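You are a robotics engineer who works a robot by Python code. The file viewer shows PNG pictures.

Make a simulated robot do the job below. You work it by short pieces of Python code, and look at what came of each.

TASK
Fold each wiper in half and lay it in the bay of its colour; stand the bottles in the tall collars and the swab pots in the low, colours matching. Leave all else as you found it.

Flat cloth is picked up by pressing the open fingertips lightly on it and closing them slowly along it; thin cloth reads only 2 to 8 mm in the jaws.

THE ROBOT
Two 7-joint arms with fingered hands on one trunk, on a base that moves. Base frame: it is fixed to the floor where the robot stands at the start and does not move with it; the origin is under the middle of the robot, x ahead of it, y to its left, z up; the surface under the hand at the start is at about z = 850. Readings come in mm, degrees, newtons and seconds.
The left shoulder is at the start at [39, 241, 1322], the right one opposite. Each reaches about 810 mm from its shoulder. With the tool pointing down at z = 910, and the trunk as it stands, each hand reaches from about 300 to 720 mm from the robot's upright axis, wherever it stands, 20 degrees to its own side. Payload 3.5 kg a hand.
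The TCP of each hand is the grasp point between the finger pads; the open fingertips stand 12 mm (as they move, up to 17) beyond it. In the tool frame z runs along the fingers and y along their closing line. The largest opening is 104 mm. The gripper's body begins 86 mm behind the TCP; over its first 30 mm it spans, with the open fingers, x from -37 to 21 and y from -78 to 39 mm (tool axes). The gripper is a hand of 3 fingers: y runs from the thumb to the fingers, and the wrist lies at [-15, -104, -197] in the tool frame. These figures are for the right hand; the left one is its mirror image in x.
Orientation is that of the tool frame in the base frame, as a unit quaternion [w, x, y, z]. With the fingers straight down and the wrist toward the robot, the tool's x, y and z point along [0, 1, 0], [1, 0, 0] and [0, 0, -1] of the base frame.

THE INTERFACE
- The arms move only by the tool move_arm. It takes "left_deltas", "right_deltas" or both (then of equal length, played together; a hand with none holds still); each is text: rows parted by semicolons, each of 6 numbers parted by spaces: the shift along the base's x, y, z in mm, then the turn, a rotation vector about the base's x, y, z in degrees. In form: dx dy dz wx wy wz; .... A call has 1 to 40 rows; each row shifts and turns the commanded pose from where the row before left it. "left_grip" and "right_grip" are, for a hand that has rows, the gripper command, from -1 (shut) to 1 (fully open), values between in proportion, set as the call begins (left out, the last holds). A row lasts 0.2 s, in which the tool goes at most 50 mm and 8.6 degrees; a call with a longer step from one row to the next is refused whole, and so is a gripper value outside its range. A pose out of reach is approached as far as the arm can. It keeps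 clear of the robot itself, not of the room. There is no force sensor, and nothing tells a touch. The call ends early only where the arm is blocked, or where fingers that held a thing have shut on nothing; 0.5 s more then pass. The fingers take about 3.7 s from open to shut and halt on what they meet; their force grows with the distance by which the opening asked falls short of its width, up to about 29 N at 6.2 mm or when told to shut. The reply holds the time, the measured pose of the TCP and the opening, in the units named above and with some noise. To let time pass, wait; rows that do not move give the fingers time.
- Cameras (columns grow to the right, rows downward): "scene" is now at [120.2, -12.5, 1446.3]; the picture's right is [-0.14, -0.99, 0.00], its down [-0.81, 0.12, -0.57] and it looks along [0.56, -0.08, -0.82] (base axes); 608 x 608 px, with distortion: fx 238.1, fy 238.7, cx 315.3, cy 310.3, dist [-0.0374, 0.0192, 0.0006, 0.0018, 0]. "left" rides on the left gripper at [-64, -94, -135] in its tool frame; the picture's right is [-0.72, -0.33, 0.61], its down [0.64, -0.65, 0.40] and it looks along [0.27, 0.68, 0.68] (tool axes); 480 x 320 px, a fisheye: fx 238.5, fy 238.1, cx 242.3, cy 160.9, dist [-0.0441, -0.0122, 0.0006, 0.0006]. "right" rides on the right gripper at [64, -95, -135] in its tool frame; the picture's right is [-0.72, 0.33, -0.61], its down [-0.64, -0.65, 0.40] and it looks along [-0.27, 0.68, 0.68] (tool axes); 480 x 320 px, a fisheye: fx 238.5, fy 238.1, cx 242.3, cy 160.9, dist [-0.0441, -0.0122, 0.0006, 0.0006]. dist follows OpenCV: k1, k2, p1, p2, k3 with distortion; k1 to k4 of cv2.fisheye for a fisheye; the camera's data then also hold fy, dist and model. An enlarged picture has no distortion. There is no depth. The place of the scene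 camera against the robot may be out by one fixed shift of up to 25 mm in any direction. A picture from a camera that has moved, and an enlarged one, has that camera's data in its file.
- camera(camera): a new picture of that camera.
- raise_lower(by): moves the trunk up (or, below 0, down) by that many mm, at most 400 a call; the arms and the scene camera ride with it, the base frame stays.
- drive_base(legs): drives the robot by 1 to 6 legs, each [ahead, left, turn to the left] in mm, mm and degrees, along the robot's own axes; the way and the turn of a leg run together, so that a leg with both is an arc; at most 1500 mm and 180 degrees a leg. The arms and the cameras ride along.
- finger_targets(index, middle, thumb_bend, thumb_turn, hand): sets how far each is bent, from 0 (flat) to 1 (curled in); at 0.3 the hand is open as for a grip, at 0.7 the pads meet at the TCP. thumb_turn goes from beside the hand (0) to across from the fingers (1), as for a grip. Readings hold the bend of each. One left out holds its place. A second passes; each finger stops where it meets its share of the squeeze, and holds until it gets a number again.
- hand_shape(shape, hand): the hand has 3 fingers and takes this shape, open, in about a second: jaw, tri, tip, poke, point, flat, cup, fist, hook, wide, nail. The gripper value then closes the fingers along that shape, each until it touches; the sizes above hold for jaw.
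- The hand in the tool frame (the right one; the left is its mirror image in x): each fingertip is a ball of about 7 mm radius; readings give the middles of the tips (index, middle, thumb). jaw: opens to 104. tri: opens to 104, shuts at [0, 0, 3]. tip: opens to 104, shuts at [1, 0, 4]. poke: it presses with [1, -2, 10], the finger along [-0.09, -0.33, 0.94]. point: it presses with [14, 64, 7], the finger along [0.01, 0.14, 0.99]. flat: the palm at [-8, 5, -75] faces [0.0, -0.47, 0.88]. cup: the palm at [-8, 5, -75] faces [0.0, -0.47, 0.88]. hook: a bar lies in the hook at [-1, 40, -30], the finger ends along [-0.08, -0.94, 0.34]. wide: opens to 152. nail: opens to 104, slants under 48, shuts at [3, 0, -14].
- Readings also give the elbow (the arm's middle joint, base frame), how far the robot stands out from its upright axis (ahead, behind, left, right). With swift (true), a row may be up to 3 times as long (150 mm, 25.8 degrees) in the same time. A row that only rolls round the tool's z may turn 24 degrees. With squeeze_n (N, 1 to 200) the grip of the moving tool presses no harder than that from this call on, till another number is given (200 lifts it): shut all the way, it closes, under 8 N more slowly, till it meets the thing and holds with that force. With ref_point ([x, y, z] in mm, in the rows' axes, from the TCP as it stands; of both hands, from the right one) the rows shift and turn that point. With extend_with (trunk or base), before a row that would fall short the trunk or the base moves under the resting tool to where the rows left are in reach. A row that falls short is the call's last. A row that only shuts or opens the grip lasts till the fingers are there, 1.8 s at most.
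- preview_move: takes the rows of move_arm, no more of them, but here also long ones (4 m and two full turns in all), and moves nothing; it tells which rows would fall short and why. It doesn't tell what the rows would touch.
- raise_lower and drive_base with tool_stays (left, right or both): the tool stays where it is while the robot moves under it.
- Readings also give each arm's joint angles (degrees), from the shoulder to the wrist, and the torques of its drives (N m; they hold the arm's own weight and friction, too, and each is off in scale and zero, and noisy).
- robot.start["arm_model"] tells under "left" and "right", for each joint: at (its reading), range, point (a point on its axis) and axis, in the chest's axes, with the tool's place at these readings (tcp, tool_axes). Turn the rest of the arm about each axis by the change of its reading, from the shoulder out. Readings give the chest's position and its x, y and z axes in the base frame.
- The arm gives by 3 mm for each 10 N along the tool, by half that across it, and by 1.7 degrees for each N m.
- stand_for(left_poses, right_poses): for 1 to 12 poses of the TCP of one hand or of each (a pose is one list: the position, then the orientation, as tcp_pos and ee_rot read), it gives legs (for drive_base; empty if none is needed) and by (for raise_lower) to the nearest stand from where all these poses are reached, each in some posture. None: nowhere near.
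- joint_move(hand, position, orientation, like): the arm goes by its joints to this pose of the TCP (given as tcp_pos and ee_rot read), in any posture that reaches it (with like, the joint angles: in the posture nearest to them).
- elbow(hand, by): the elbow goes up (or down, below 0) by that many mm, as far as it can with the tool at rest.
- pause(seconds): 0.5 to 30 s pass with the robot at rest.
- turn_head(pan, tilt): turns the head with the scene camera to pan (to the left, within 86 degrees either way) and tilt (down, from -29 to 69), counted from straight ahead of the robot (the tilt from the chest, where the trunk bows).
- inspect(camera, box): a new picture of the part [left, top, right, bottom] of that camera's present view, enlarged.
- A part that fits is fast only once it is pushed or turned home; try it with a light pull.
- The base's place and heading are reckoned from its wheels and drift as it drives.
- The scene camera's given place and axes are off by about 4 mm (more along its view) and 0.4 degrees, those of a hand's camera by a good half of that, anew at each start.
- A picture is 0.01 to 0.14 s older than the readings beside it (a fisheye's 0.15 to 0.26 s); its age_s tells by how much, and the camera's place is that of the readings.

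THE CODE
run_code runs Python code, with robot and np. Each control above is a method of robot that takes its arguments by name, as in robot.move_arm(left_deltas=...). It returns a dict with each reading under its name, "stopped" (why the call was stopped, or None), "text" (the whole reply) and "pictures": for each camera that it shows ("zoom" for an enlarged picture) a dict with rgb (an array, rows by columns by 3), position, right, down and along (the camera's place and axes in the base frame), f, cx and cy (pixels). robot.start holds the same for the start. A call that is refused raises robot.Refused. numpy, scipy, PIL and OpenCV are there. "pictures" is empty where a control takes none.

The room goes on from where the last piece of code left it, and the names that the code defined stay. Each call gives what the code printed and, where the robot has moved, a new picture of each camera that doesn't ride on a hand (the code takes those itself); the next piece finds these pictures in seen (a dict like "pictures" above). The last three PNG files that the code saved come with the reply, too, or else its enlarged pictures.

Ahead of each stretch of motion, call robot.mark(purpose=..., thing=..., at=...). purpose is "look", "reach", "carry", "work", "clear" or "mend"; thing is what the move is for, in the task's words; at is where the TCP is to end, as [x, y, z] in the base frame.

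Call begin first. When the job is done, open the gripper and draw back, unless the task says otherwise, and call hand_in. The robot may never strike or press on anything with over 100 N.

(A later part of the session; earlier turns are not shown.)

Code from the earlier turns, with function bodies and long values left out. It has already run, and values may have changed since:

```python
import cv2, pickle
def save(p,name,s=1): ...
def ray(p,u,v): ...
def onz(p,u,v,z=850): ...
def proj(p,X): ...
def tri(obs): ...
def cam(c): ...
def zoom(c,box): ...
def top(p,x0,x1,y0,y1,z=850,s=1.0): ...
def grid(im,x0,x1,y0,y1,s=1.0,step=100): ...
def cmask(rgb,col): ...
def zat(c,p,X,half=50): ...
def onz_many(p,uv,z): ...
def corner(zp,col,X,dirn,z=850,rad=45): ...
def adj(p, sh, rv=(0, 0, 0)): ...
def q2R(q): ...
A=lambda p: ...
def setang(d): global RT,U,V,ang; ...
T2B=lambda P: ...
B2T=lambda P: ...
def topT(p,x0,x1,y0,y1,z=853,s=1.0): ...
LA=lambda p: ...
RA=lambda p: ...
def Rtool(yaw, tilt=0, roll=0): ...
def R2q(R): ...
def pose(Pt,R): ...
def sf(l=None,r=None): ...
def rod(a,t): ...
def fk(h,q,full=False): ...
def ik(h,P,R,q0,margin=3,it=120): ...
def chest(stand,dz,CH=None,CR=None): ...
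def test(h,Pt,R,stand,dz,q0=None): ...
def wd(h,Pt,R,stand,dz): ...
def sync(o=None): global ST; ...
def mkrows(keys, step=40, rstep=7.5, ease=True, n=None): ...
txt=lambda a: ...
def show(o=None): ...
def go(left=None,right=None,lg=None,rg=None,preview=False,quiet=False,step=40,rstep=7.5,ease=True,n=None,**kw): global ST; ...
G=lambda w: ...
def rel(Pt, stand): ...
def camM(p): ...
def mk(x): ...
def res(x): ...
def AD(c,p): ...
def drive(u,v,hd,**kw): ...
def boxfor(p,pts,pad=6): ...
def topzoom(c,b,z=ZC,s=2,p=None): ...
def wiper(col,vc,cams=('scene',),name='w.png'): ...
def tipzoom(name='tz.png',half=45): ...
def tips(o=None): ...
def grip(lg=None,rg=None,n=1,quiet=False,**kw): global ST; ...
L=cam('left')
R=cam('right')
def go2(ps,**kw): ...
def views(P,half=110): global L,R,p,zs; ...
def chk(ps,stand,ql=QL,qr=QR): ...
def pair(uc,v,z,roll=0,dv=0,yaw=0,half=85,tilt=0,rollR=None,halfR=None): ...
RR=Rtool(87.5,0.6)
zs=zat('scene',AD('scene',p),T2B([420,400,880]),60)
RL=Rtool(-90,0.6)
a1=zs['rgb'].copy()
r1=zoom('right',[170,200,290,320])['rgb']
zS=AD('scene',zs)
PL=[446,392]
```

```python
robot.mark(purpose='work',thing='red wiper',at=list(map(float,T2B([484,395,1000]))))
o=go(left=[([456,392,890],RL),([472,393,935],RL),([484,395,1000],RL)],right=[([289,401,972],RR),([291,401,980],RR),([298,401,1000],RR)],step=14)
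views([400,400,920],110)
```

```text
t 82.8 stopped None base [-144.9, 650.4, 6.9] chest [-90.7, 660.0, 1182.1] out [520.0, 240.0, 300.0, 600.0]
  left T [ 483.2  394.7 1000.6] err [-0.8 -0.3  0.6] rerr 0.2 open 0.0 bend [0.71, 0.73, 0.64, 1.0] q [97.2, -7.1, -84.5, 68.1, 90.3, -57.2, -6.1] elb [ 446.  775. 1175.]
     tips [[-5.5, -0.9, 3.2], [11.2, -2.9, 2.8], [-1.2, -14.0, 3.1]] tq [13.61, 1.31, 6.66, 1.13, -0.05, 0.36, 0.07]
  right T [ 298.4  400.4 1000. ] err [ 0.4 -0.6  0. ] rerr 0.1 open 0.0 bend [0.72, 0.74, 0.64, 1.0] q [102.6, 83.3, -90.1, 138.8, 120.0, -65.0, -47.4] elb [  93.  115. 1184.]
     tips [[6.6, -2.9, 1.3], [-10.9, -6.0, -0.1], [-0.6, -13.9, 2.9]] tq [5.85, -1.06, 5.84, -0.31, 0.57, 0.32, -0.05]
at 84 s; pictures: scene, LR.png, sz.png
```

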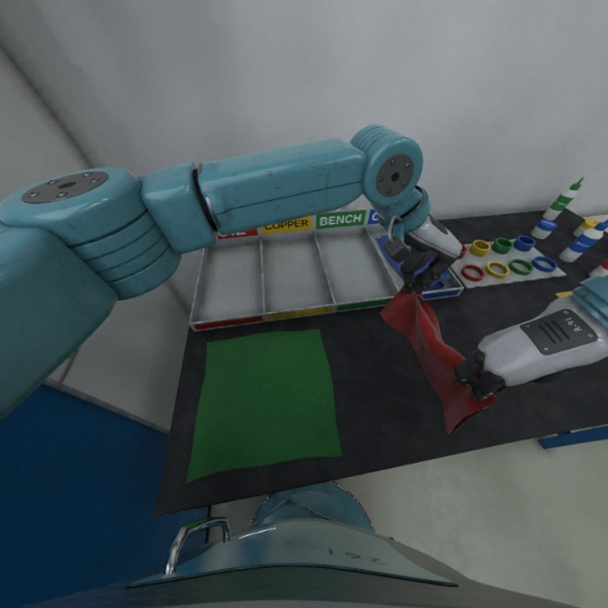

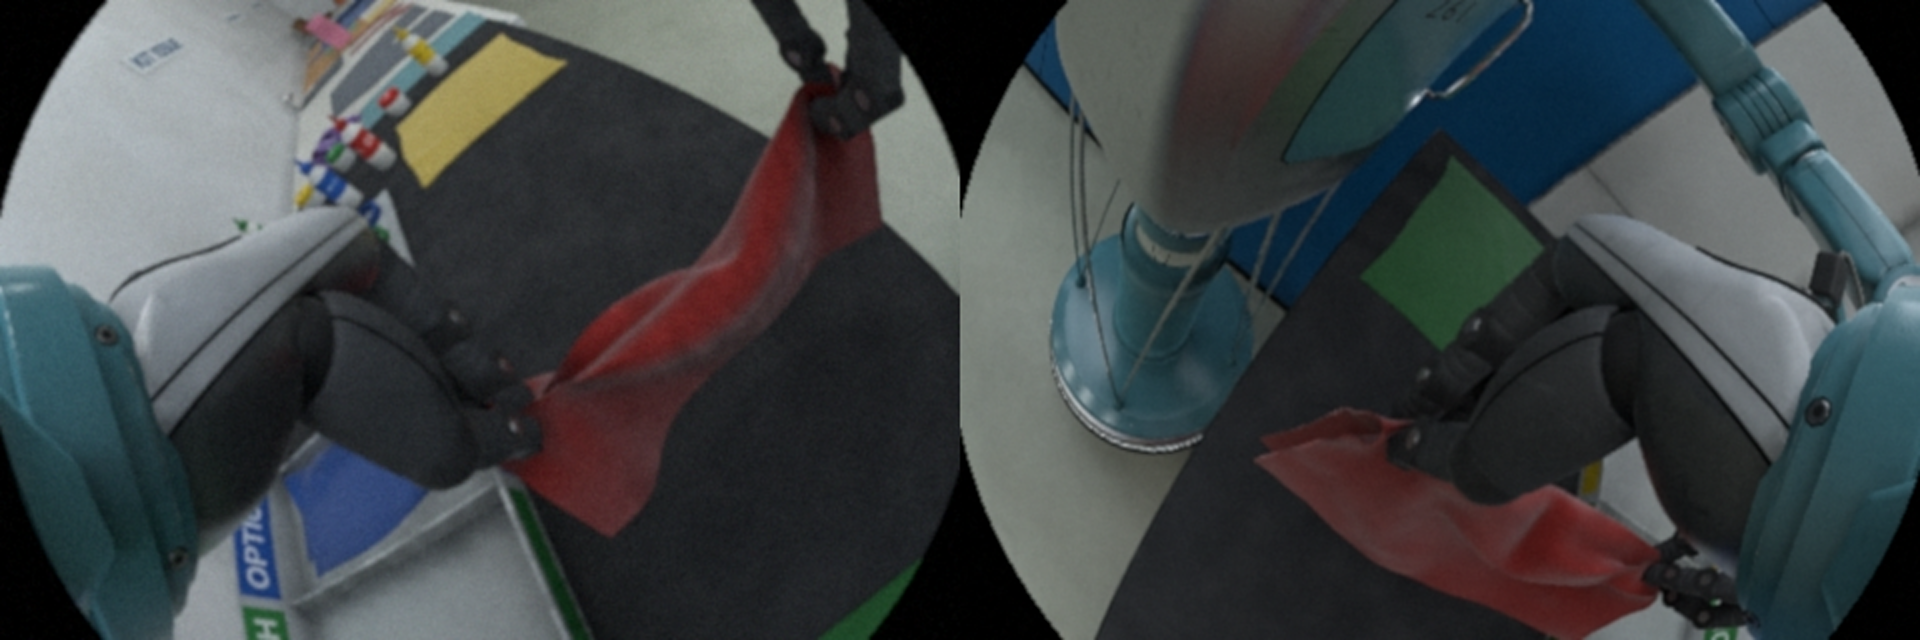

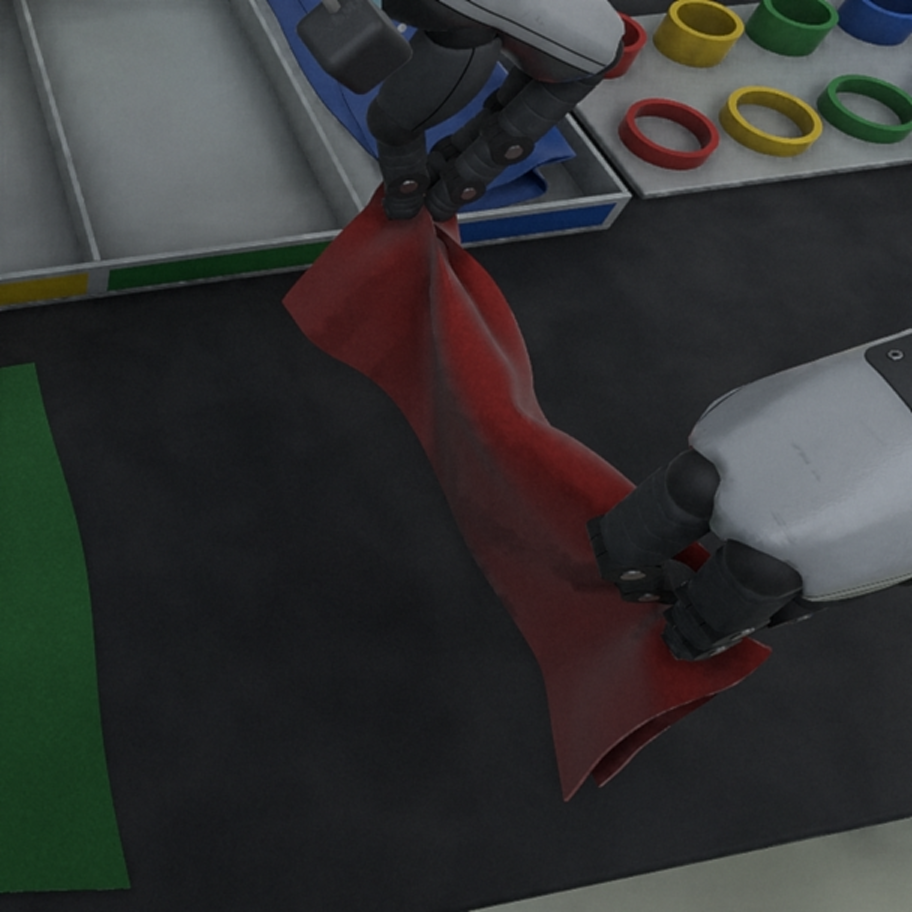

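```python
sync()
def pr2(uc,v,z,rl,rr,tilt,sep=193,oL=-8,oR=8):
    return ([uc+sep/2,v+oL,z],Rtool(-90,-tilt,rl)),([uc-sep/2,v+oR,z],Rtool(90,tilt,-rr))
carry=[pr2(450,490,1025,3,2,2,190),pr2(600,720,1030,15,9,10),pr2(704,856,1005,25,16,20)]
sweep=[pr2(704,852,978,25,16,20),pr2(704,800,950,26,14,16),pr2(704,755,920,27,12,12),pr2(704,718,900,28,10,10)]
o=go2(carry+sweep,preview=True,step=30)
print(chk([carry[-1],sweep[0],sweep[-1]],(49.8,664.5,-9.95)))
```

```text
26 rows: every row is in reach
left fingertips at the last pose, as now bent (base frame): [[557.0, 912.0, 895.0], [571.0, 917.0, 903.0], [557.0, 925.0, 899.0]]
right fingertips at the last pose, as now bent (base frame): [[366.0, 867.0, 896.0], [383.0, 868.0, 900.0], [375.0, 857.0, 894.0]]
L 571 e0 elb v933 | R 567 e3 j2 -20  ||  L 570 e0 elb v933 | R 567 e2 j2 -20  ||  L 577 e0 elb v865 | R 549 e0 j2 -4
at 84 s; pictures: scene
```

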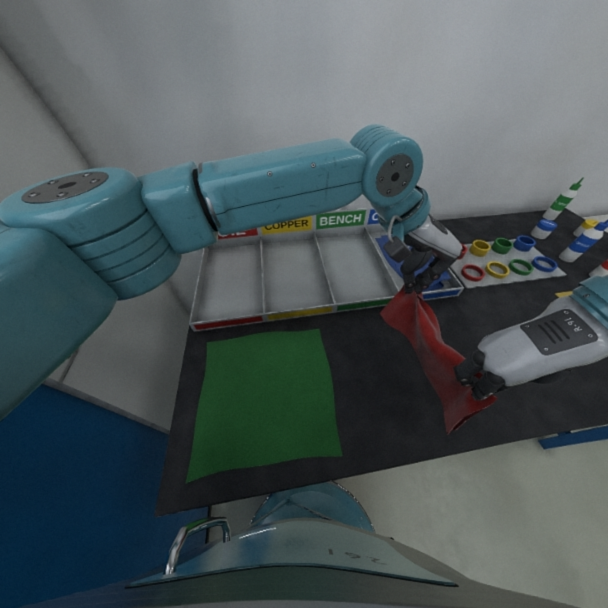

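```python
robot.mark(purpose='carry',thing='red wiper',at=list(map(float,T2B([800,710,900]))))
o=go2([pr2(450,490,1025,3,2,2,190),pr2(600,720,1030,15,9,10),pr2(704,852,1005,25,16,23)],step=30)
views([704,800,920],80)
```

```text
t 88.4 stopped None base [-144.9, 650.3, 6.9] chest [-90.9, 660.0, 1182.4] out [730.0, 240.0, 400.0, 310.0]
  left T [ 800.6  844.4 1004.5] err [ 0.1  0.4 -0.5] rerr 0.5 open 0.0 bend [0.71, 0.73, 0.64, 1.0] q [100.1, 25.8, -83.4, 38.3, 92.2, -71.1, -80.9] elb [ 463.  946. 1191.]
     tips [[-5.5, -0.9, 3.2], [11.2, -2.9, 2.8], [-1.1, -14.6, 1.4]] tq [15.94, 0.99, 4.3, 1.47, -0.07, 0.34, 0.0]
  right T [ 606.4  859.9 1004.9] err [-1.1 -0.1 -0.1] rerr 0.3 open 0.0 bend [0.72, 0.73, 0.64, 1.0] q [88.8, -17.4, -80.1, 45.9, 109.4, -38.3, -57.1] elb [ 375.  485. 1137.]
     tips [[5.8, -1.7, 2.3], [-10.9, -6.0, -0.1], [0.5, -14.4, 2.8]] tq [14.09, -1.44, 5.45, 1.72, 0.39, 0.72, 0.08]
at 89 s; pictures: scene, LR.png, sz.png
```

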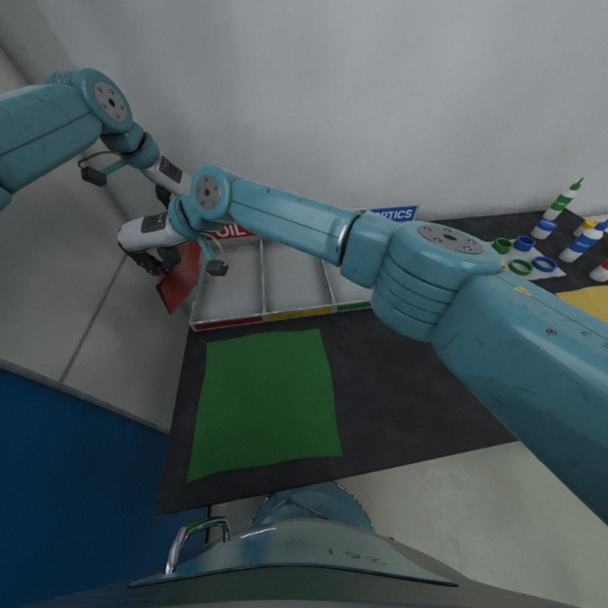

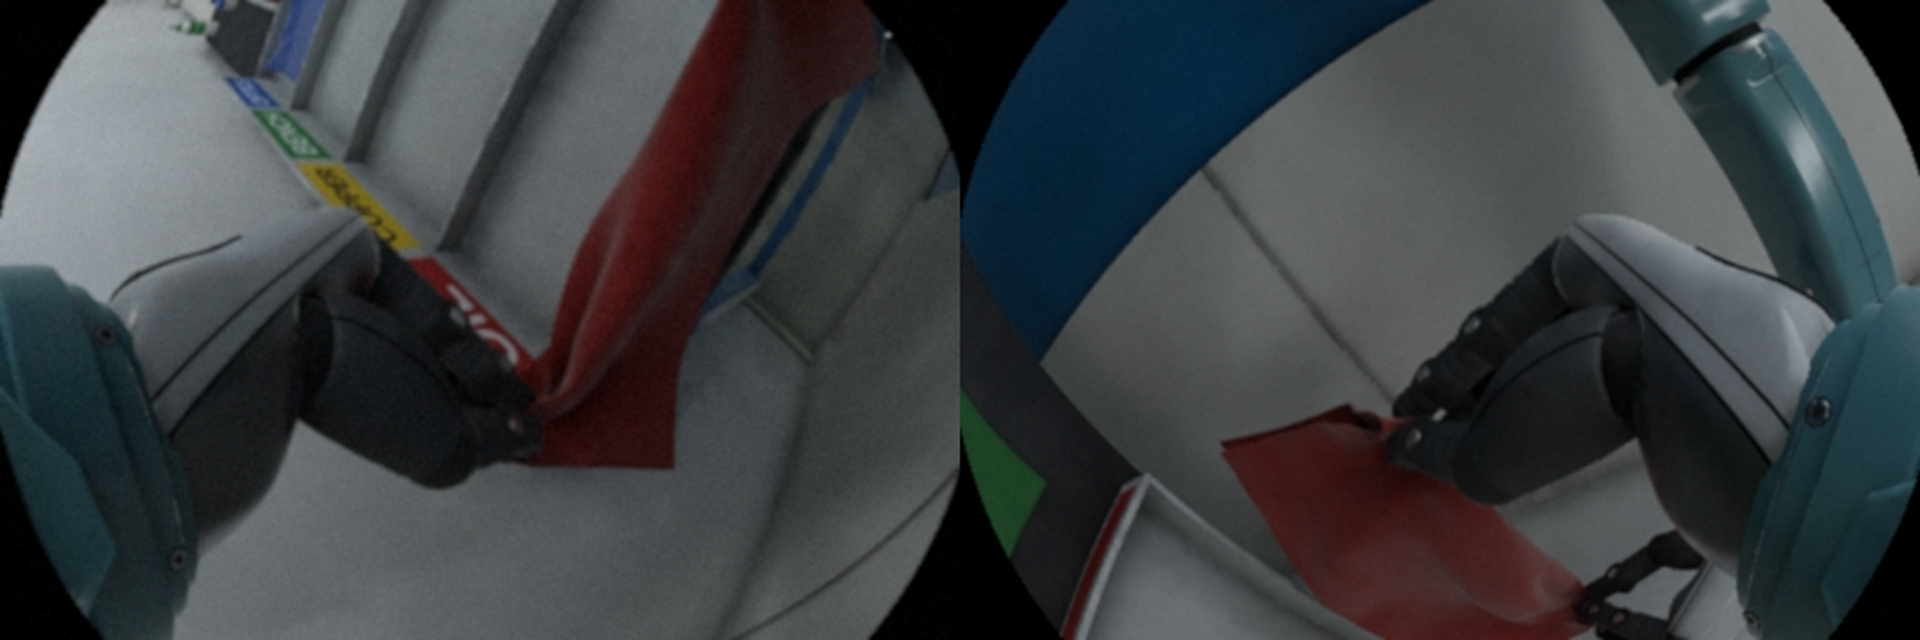

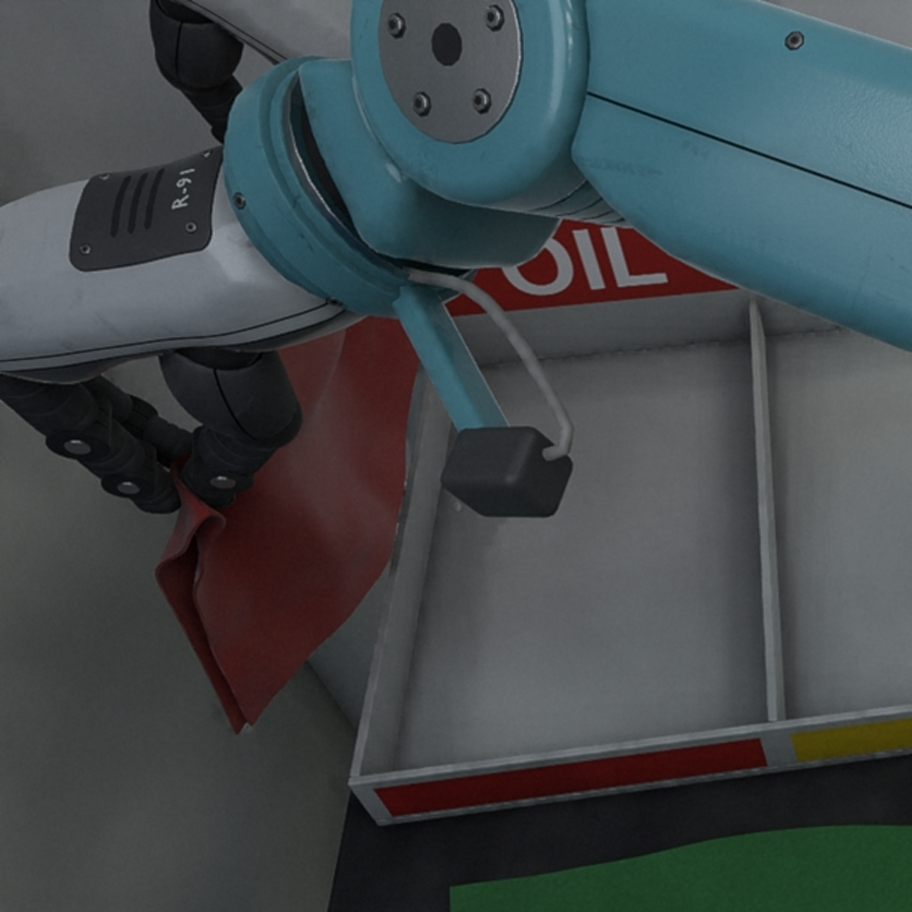

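```python
zS=AD('scene',zs)
print('near',B2T(tri([(zS,238/1.5,733/1.5),(AD('right',R),262/2,443/2)])[0]).round())
o_,d=ray(AD('left',L),675/2,468/2);pin=T2B([800,852,1003])
for z in(930,915,900,885): X=o_+d*(z-o_[2])/d[2];print(B2T(X).round(),np.linalg.norm(X-pin).round())
for n,(u,v),z in(('FLtop',(354,780),883),('divF',(773,716),883),('divB',(754,300),883),('backfloor',(600,352),853)):
    print(n,B2T(onz(zS,u/1.5,v/1.5,z)).round(1))
print(B2T(tri([(zS,354/1.5,780/1.5),(AD('right',R),184/2,478/2)])[0]).round(1))
```

```text
near [591. 883. 891.]
[814. 911. 930.] 95.0
[823. 912. 915.] 109.0
[833. 914. 900.] 125.0
[843. 915. 885.] 140.0
FLtop [567.5 841.3 883. ]
divF [570.5 680.5 883. ]
divB [853.8 677.7 883. ]
backfloor [865.  766.1 853. ]
[562.7 836.2 887.5]
at 89 s; pictures: none, as the robot has not moved
```

```python
sweep=[pr2(705,835,975,25,16,21),pr2(706,795,948,26,14,16),pr2(706,755,921,27,12,12),pr2(706,720,900,28,10,10)]
o=go2(sweep,step=15,rstep=4);tips();views([704,760,870],70)
b=(530,880,640,890);save(grid(topT(AD('scene',zs),*b,z=855,s=2.5),*b,s=2.5,step=50),'bay.png')
```

```text
t 92.3 stopped None base [-144.9, 650.4, 6.9] chest [-91.1, 660.2, 1182.9] out [750.0, 240.0, 350.0, 300.0]
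  left T [803.  712.2 899.8] err [ 0.5  0.2 -0.2] rerr 0.5 open 0.0 bend [0.71, 0.73, 0.65, 1.0] q [87.6, 13.5, -80.2, 30.6, 97.1, -51.6, -81.8] elb [ 464.  882. 1128.]
     tips [[-5.5, -0.9, 3.2], [11.2, -2.9, 2.8], [-1.1, -13.5, 1.1]] tq [16.75, 1.35, 3.94, 1.83, 0.13, 0.32, -0.01]
  right T [609.3 728.4 899.7] err [-0.2  0.4 -0.3] rerr 0.2 open 0.0 bend [0.72, 0.73, 0.64, 1.0] q [83.7, -3.3, -85.5, 52.0, 109.3, -47.7, -61.9] elb [ 376.  413. 1106.]
     tips [[5.8, -1.7, 2.3], [-10.9, -6.0, -0.1], [0.5, -14.4, 2.8]] tq [15.05, -2.12, 5.78, 1.14, 0.47, 0.35, 0.07]
left [[799.6, 714.0, 894.6], [814.2, 714.7, 903.0], [802.5, 725.8, 900.6]] rot err tool [ 0.02 -0.18 -0.48]
right [[604.0, 727.3, 896.2], [620.0, 722.1, 900.6], [609.3, 714.7, 894.4]] rot err tool [-0.15 -0.01  0.12]
at 92 s; pictures: scene, LR.png, sz.png, bay.png
```

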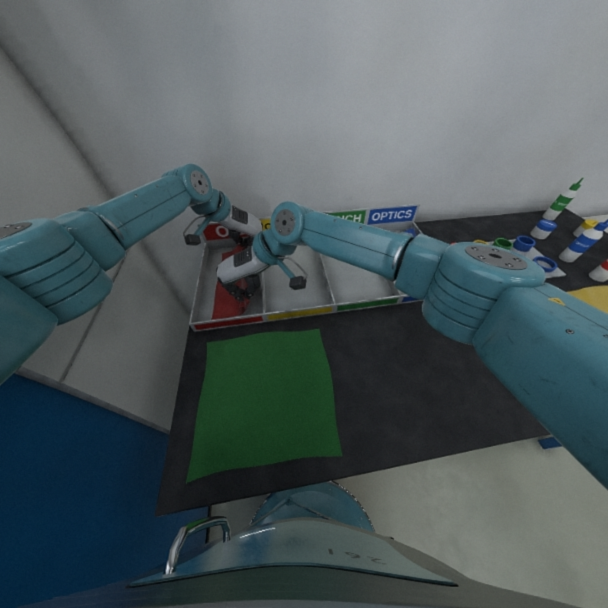

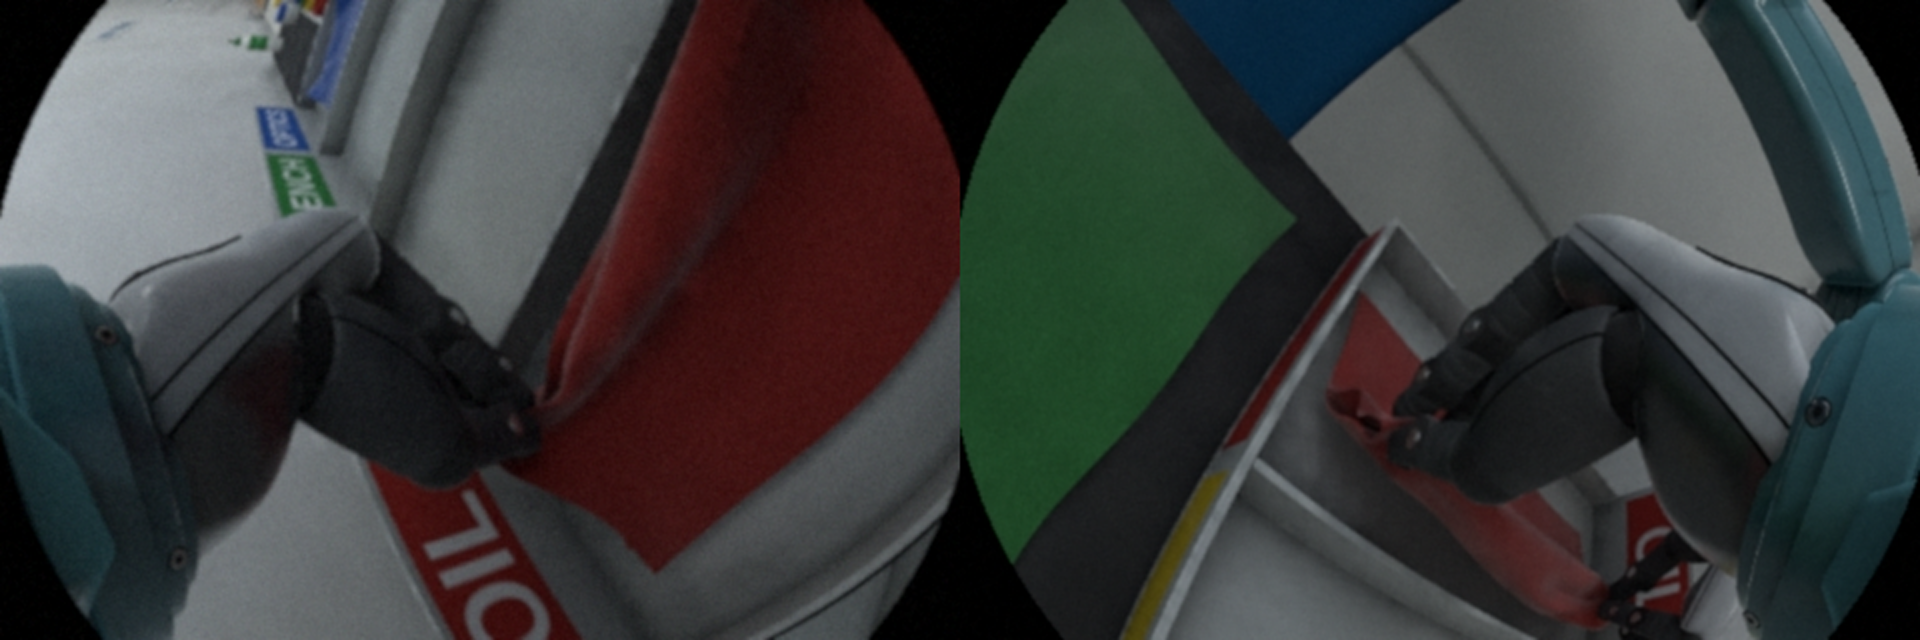

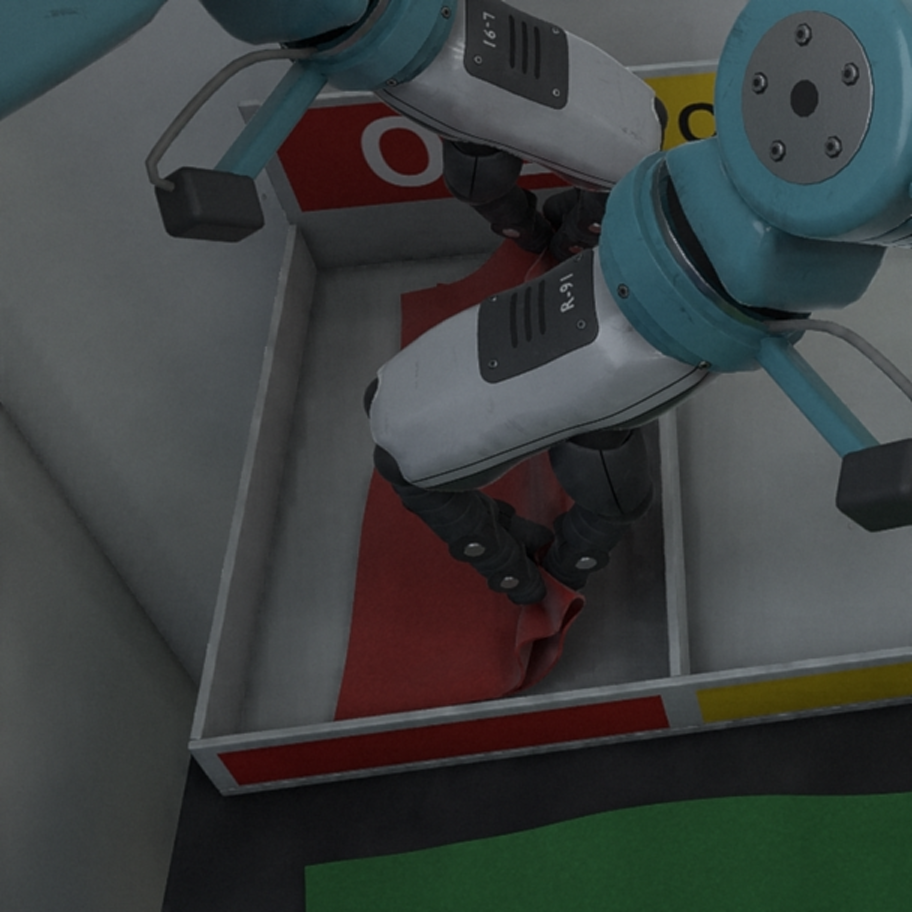

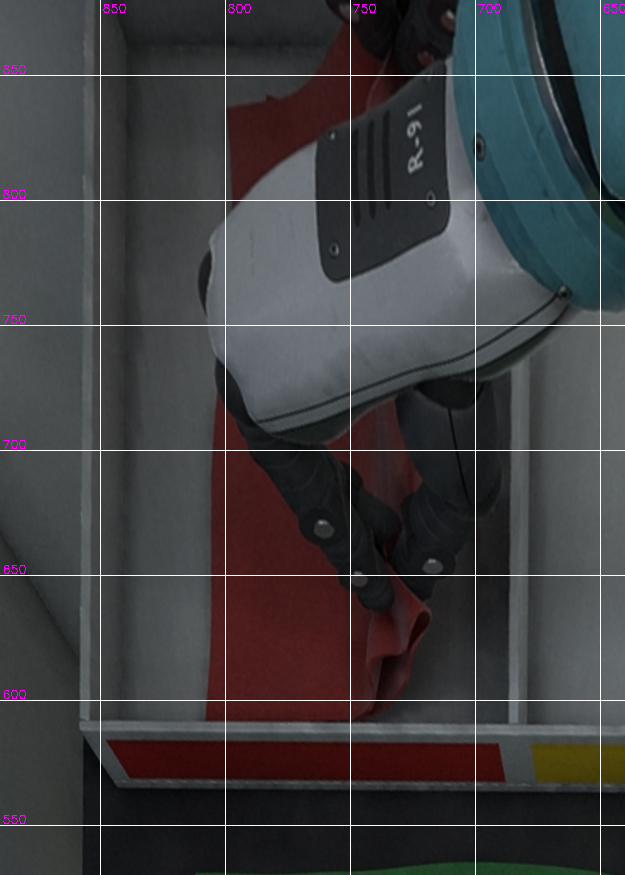

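```python
robot.mark(purpose='clear',thing='red wiper',at=list(map(float,T2B([780,710,965]))))
o=go2([pr2(706,716,907,28,10,10)],n=8,ease=False,lg=G(46),rg=G(46),quiet=True)
o=go2([pr2(690,716,970,24,9,6)],step=20,quiet=True);views([704,760,870],70)
```

```text
at 96 s; pictures: scene, LR.png, sz.png
```

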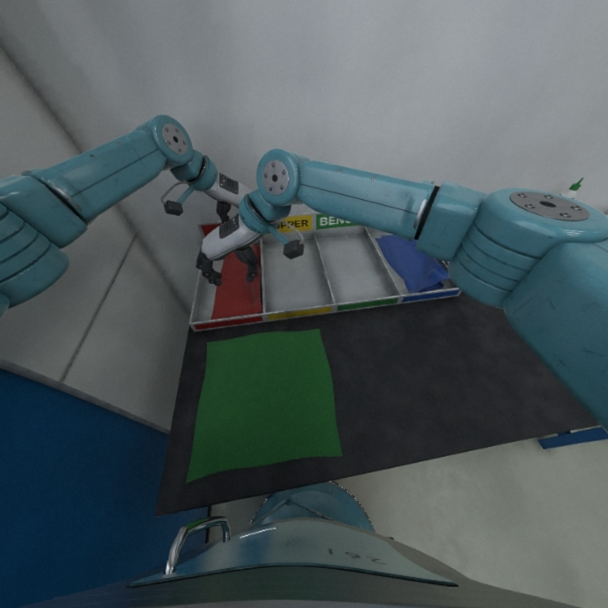

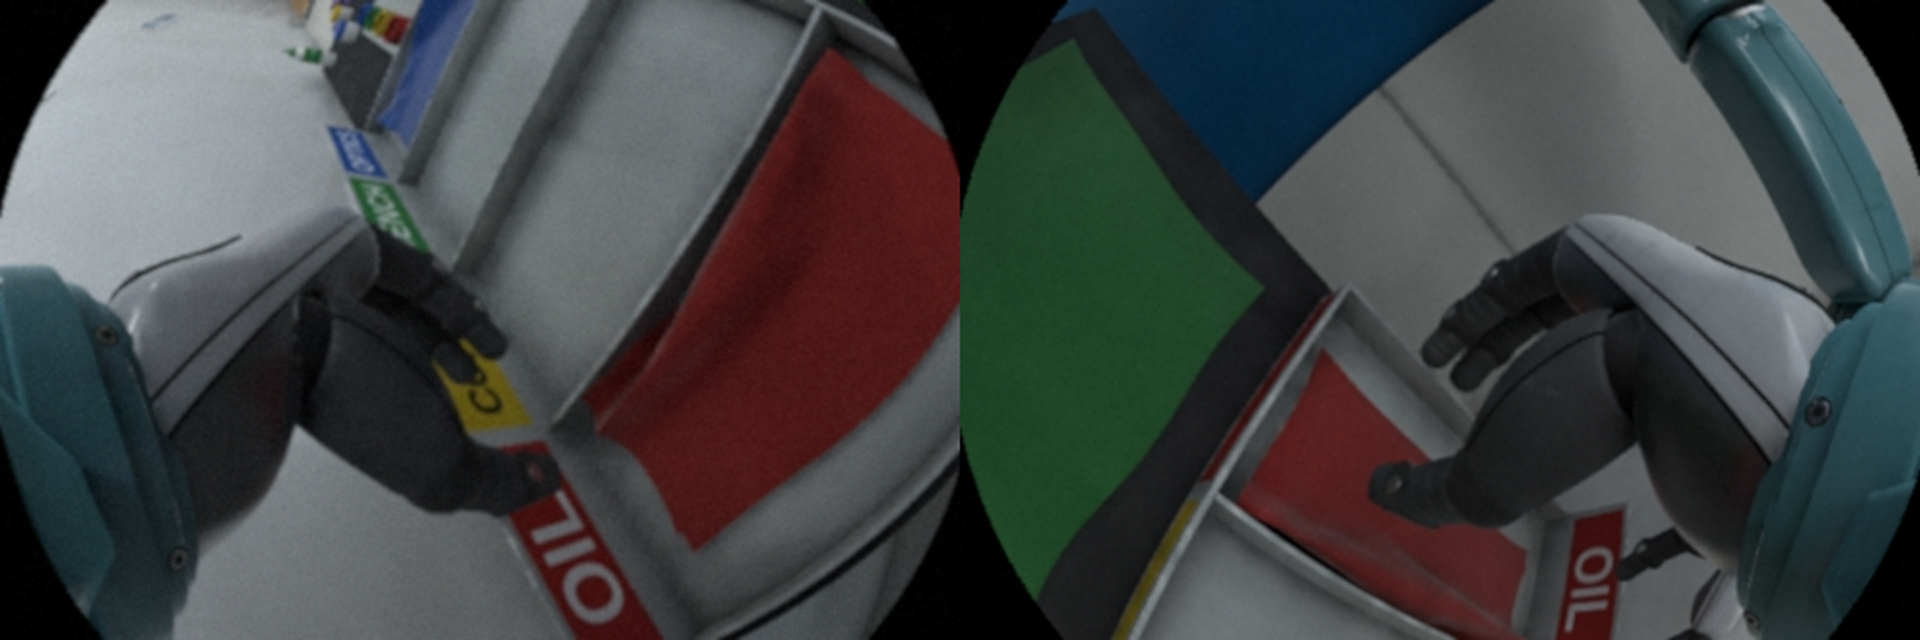

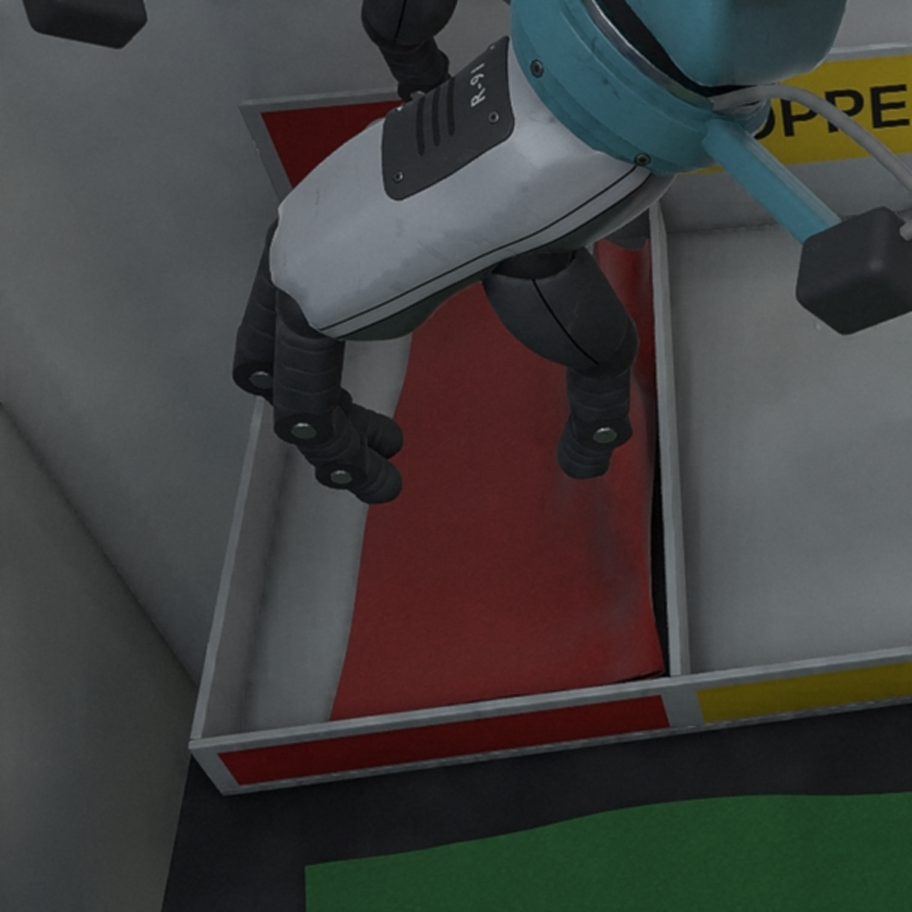

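```python
wiper('g',688,('scene',))
def elbmax(Pt,R_,stand):
    c,CR=chest(stand,0);sh=B2T(c+CR@[20,240.5,0]);w=B2T(T2B(Pt)+R_@np.array([15,-104,-197]));d=np.linalg.norm(w-sh);ax=(w-sh)/d
    a=(303**2-280**2+d*d)/(2*d);rr=np.sqrt(max(0,303**2-a*a));return round(sh[1]+a*ax[1]+rr*np.sqrt(1-ax[1]**2))
for stand in((-50,620,-15),(-80,620,-15),(-50,590,-15),(-60,620,-20),(-30,580,-15)):
    ps=[pr2(402,688,z,0,0,0,190,0,0) for z in(860,1010)]
    print(stand,[elbmax(*p_[0],stand) for p_ in ps],chk(ps,stand))
```

```text
scene FL FR NR NL [[532.5, 810.0], [526.0, 565.0], [280.5, 575.0], [340.0, 816.5]]
    [(285, 574.0, 582.0), (310, 573.0, 594.0), (350, 569.0, 816.5), (395, 562.5, 815.0), (440, 561.5, 811.0), (480, 563.5, 808.5), (510, 564.5, 809.5)]
(-50, 620, -15) [995, 1005] L 451 e0 elb v970 | R 442 e0 j2 -2  ||  L 435 e0 elb v963 | R 425 e0 j2 1
(-80, 620, -15) [977, 987] L 480 e0 elb v950 | R 467 e0 j2 -3  ||  L 464 e0 elb v946 | R 451 e0 j2 -0
(-50, 590, -15) [983, 993] L 449 e0 elb v959 | R 457 e0 j2 -8  ||  L 433 e0 elb v954 | R 441 e0 j2 -4
(-60, 620, -20) [995, 1005] L 442 e0 elb v975 | R 468 e0 j2 -8  ||  L 425 e0 elb v968 | R 452 e0 j2 -5
(-30, 580, -15) [990, 999] L 430 e0 elb v968 | R 447 e0 j2 -10  ||  L 413 e0 elb v962 | R 430 e0 j2 -6
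at 96 s; pictures: w.png
```

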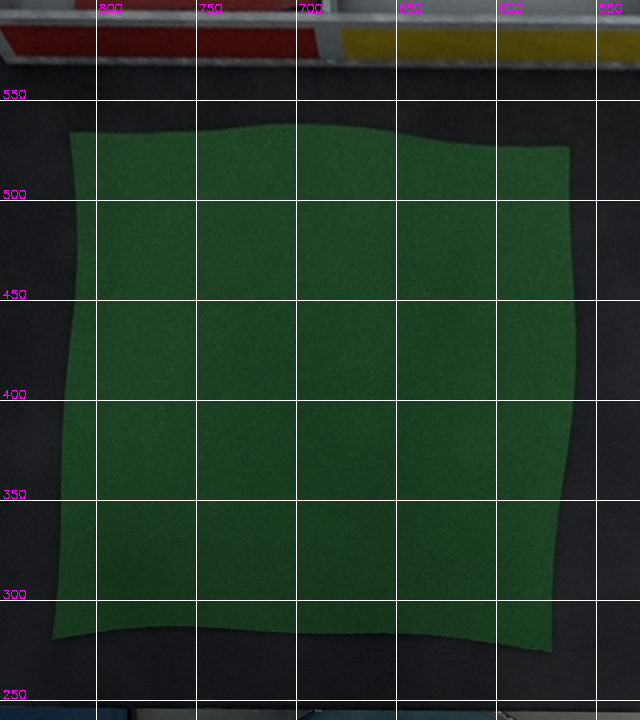

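```python
robot.mark(purpose='reach',thing='green wiper',at=list(map(float,T2B([502,687,860]))))
o=drive(-50,590,-15)
RL=Rtool(-92.5,0.6);RR=Rtool(87.5,0.6)
kw=dict(left=[([502,687,930],RL)],right=[([312,696,930],RR)])
o=go(**kw,preview=True)
if 'every row' in o['text']:
    o=go(**kw,lg=G(52),rg=G(52),step=25,rstep=5)
    wiper('g',688,('scene','left','right'))
```

```text
t 97.3 stopped None base [-221.1, 553.1, 1.4] chest [-163.1, 556.4, 1182.7] out [740.0, 240.0, 380.0, 290.0]
  left T [689.3 566.7 971. ] err [0. 0. 0.] rerr 0.0 open 45.9 bend [0.52, 0.52, 0.53, 1.0] q [93.0, 19.1, -77.7, 41.0, 97.5, -59.5, -72.7] elb [ 390.  799. 1158.]
     tips [[-5.4, 29.8, 4.9], [10.7, 30.1, 3.4], [0.1, -31.1, 2.6]] tq [15.5, 0.41, 4.81, 1.81, 0.11, 0.34, 0.0]
  right T [497.6 600.4 970.5] err [0. 0. 0.] rerr 0.0 open 45.9 bend [0.52, 0.52, 0.53, 1.0] q [94.0, -0.5, -87.5, 62.0, 108.5, -52.1, -48.6] elb [ 259.  294. 1157.]
     tips [[6.6, 29.8, 3.6], [-11.0, 29.9, 4.0], [-0.3, -30.9, 2.4]] tq [14.79, -0.48, 6.66, 0.66, 0.4, 0.62, 0.01]
stand [-51.3 593.4   0. ] -15.45
7 rows: every row is in reach
left fingertips at the last pose, as now bent (base frame): [[283.0, 773.0, 926.0], [300.0, 777.0, 926.0], [274.0, 833.0, 927.0]]
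right fingertips at the last pose, as now bent (base frame): [[84.0, 785.0, 926.0], [100.0, 789.0, 926.0], [105.0, 727.0, 926.0]]
t 100.1 stopped None base [-221.4, 552.7, 1.4] chest [-163.1, 556.5, 1183.2] out [550.0, 240.0, 550.0, 300.0]
  left T [501.8 687.1 929.9] err [-0.2  0.1 -0.1] rerr 0.4 open 51.1 bend [0.5, 0.5, 0.51, 1.0] q [81.4, 57.6, -76.7, 94.2, 108.3, -62.4, -48.9] elb [ 323.  991. 1133.]
     tips [[-6.3, 33.0, 4.4], [10.7, 32.6, 4.4], [-0.2, -34.4, 2.7]] tq [10.96, 2.33, 6.85, 0.81, 0.33, 0.15, -0.01]
  right T [312.  696.6 930.4] err [0.  0.6 0.4] rerr 0.3 open 50.7 bend [0.5, 0.5, 0.51, 1.0] q [89.8, -4.7, -92.0, 93.3, 84.7, -51.7, -6.0] elb [ 259.  317. 1135.]
     tips [[5.5, 33.0, 3.3], [-11.1, 33.3, 3.2], [-0.1, -33.9, 2.6]] tq [11.75, -0.77, 7.47, 0.58, 0.26, 0.66, -0.04]
scene FL FR NR NL [[532.5, 808.5], [498.5, 561.0], [275.0, 571.0], [282.0, 819.0]]
    [(285, 571.0, 819.0), (310, 571.5, 816.0), (350, 706.5, 814.5), (395, 560.5, 782.0), (440, 559.0, 678.5), (480, 560.5, 663.0), (510, 583.5, 806.5)]
left FL FR NR NL [[525.5, 787.0], [513.0, 559.5], [275.5, 570.5], [285.5, 758.5]]
    [(285, 571.0, 758.5), (310, 571.0, 772.5), (350, 567.0, 803.5), (395, 559.0, 810.0), (440, 557.5, 805.5), (480, 558.5, 803.0), (510, 558.5, 797.5)]
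right FL FR NR NL [[526.5, 800.5], [529.5, 658.5], [272.5, 569.0], [279.0, 814.5]]
    [(285, 573.5, 814.0), (310, 589.0, 811.5), (350, 639.5, 788.5), (395, 624.5, 694.0), (440, 638.0, 717.5), (480, 647.5, 759.0), (510, 654.0, 789.0)]
at 100 s; pictures: scene, w.png
```

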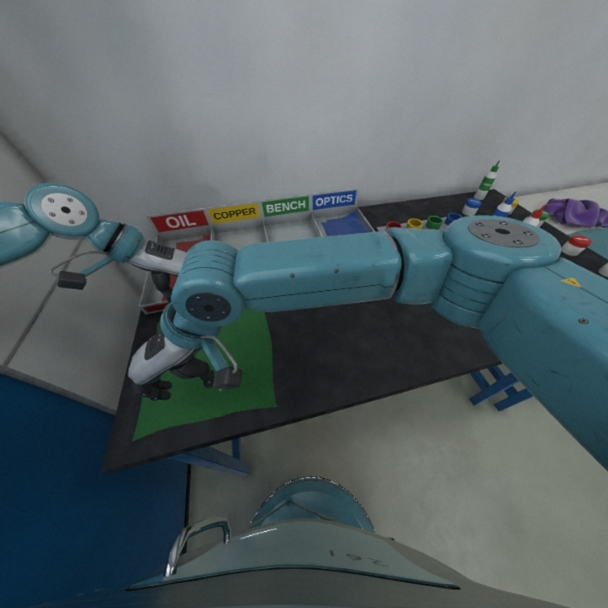

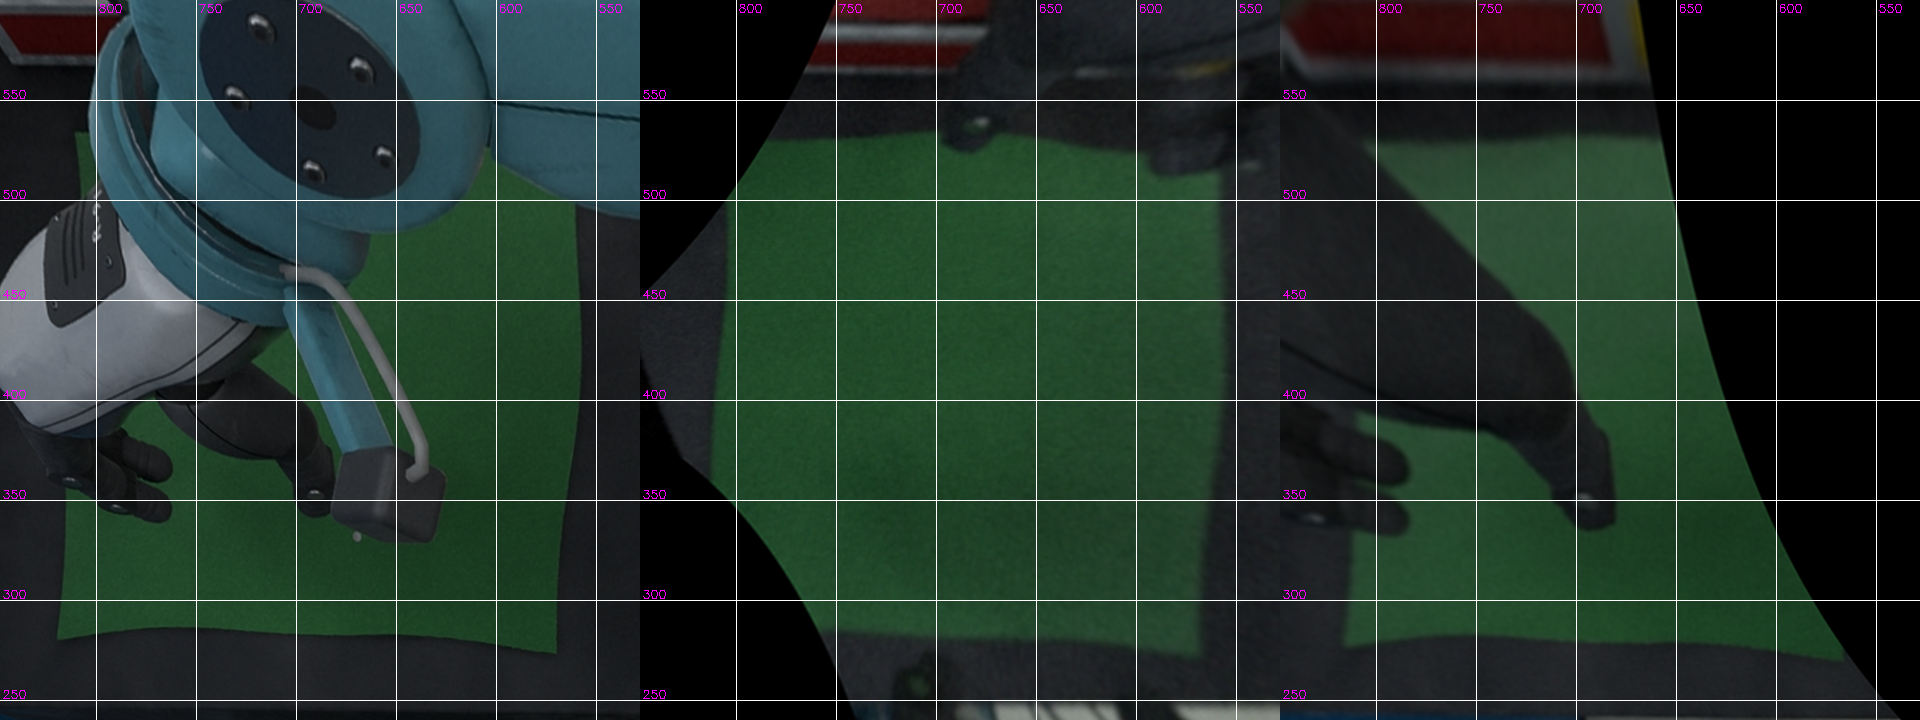

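```python
PL=[499,682];PR=[310,692]
RL=Rtool(-93,0.6);RR=Rtool(87,0.6)
o=go(left=[(PL+[890],RL),(PL+[868],RL)],right=[(PR+[890],RR),(PR+[868],RR)],step=30,quiet=True)
o=go(left=[(PL+[860],RL)],right=[(PR+[860],RR)],n=2);tips()
robot.mark(purpose='work',thing='green wiper',at=list(map(float,T2B(PL+[860]))))
o=grip(-1,-1,n=2);tips()
wiper('g',688,('scene',));tipzoom(half=75)
```

```text
t 102.3 stopped None base [-221.4, 552.7, 1.4] chest [-163.8, 556.2, 1183.3] out [550.0, 240.0, 540.0, 300.0]
  left T [499.4 681.7 862.7] err [ 0.4 -0.3  2.7] rerr 0.2 open 51.4 bend [0.5, 0.5, 0.51, 1.0] q [74.4, 54.8, -78.7, 90.4, 106.1, -55.9, -54.1] elb [ 323.  981. 1106.]
     tips [[-6.3, 33.0, 4.4], [10.7, 32.6, 4.4], [-0.2, -34.4, 2.7]] tq [9.83, 2.83, 5.1, 1.5, -0.21, -0.01, -0.11]
  right T [310.2 692.4 862.5] err [0.2 0.4 2.5] rerr 0.2 open 51.1 bend [0.5, 0.5, 0.51, 1.0] q [78.8, -3.9, -93.8, 90.3, 75.8, -50.6, -9.2] elb [ 245.  316. 1078.]
     tips [[5.5, 33.0, 3.3], [-11.1, 33.3, 3.2], [-1.6, -34.4, 2.9]] tq [10.45, -2.76, 5.62, 1.07, 0.2, 0.19, -0.06]
left [[491.3, 649.1, 858.6], [508.3, 648.5, 858.7], [501.2, 716.0, 859.6]] rot err tool [0.   0.16 0.18]
right [[306.4, 725.7, 859.5], [323.0, 725.1, 859.7], [310.1, 658.0, 859.3]] rot err tool [ 0.05 -0.18 -0.16]
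t 105.2 stopped None base [-221.4, 552.7, 1.4] chest [-163.7, 556.2, 1183.2] out [550.0, 240.0, 540.0, 300.0]
  left T [498.6 681.4 861.5] err [-0.4 -0.6  1.5] rerr 0.5 open 4.8 bend [0.72, 0.72, 0.63, 1.0] q [74.2, 54.9, -78.6, 90.4, 106.3, -55.7, -54.4] elb [ 323.  981. 1105.]
     tips [[-5.7, 2.2, 0.3], [10.1, -1.0, 3.2], [-1.8, -10.5, -1.0]] tq [10.0, 3.69, 6.3, 1.18, 0.04, -0.01, -0.09]
  right T [310.  692.1 862.3] err [0.  0.1 2.3] rerr 0.3 open 1.9 bend [0.72, 0.73, 0.62, 1.0] q [78.8, -3.8, -93.7, 90.4, 75.8, -50.6, -9.2] elb [ 245.  316. 1078.]
     tips [[5.1, 0.5, 2.1], [-10.2, -5.2, 0.6], [2.2, -15.0, 1.3]] tq [8.4, -3.32, 4.21, 0.68, -0.35, 1.16, -0.07]
left [[492.8, 679.5, 861.2], [508.8, 681.8, 858.3], [497.4, 692.0, 862.3]] rot err tool [-0.35  0.23  0.18]
right [[305.0, 692.9, 860.2], [320.0, 686.5, 861.7], [307.1, 677.3, 860.8]] rot err tool [-0.07 -0.2  -0.16]
scene FL FR NR NL [[521.5, 787.0], [401.0, 567.0], [276.5, 577.5], [279.5, 797.0]]
    [(285, 578.0, 797.0), (310, 727.0, 795.0), (350, 782.0, 794.5), (395, 567.0, 793.5), (440, 732.5, 789.0), (480, 709.5, 786.0), (510, 725.0, 786.0)]
at 106 s; pictures: scene, w.png, tz.png
```

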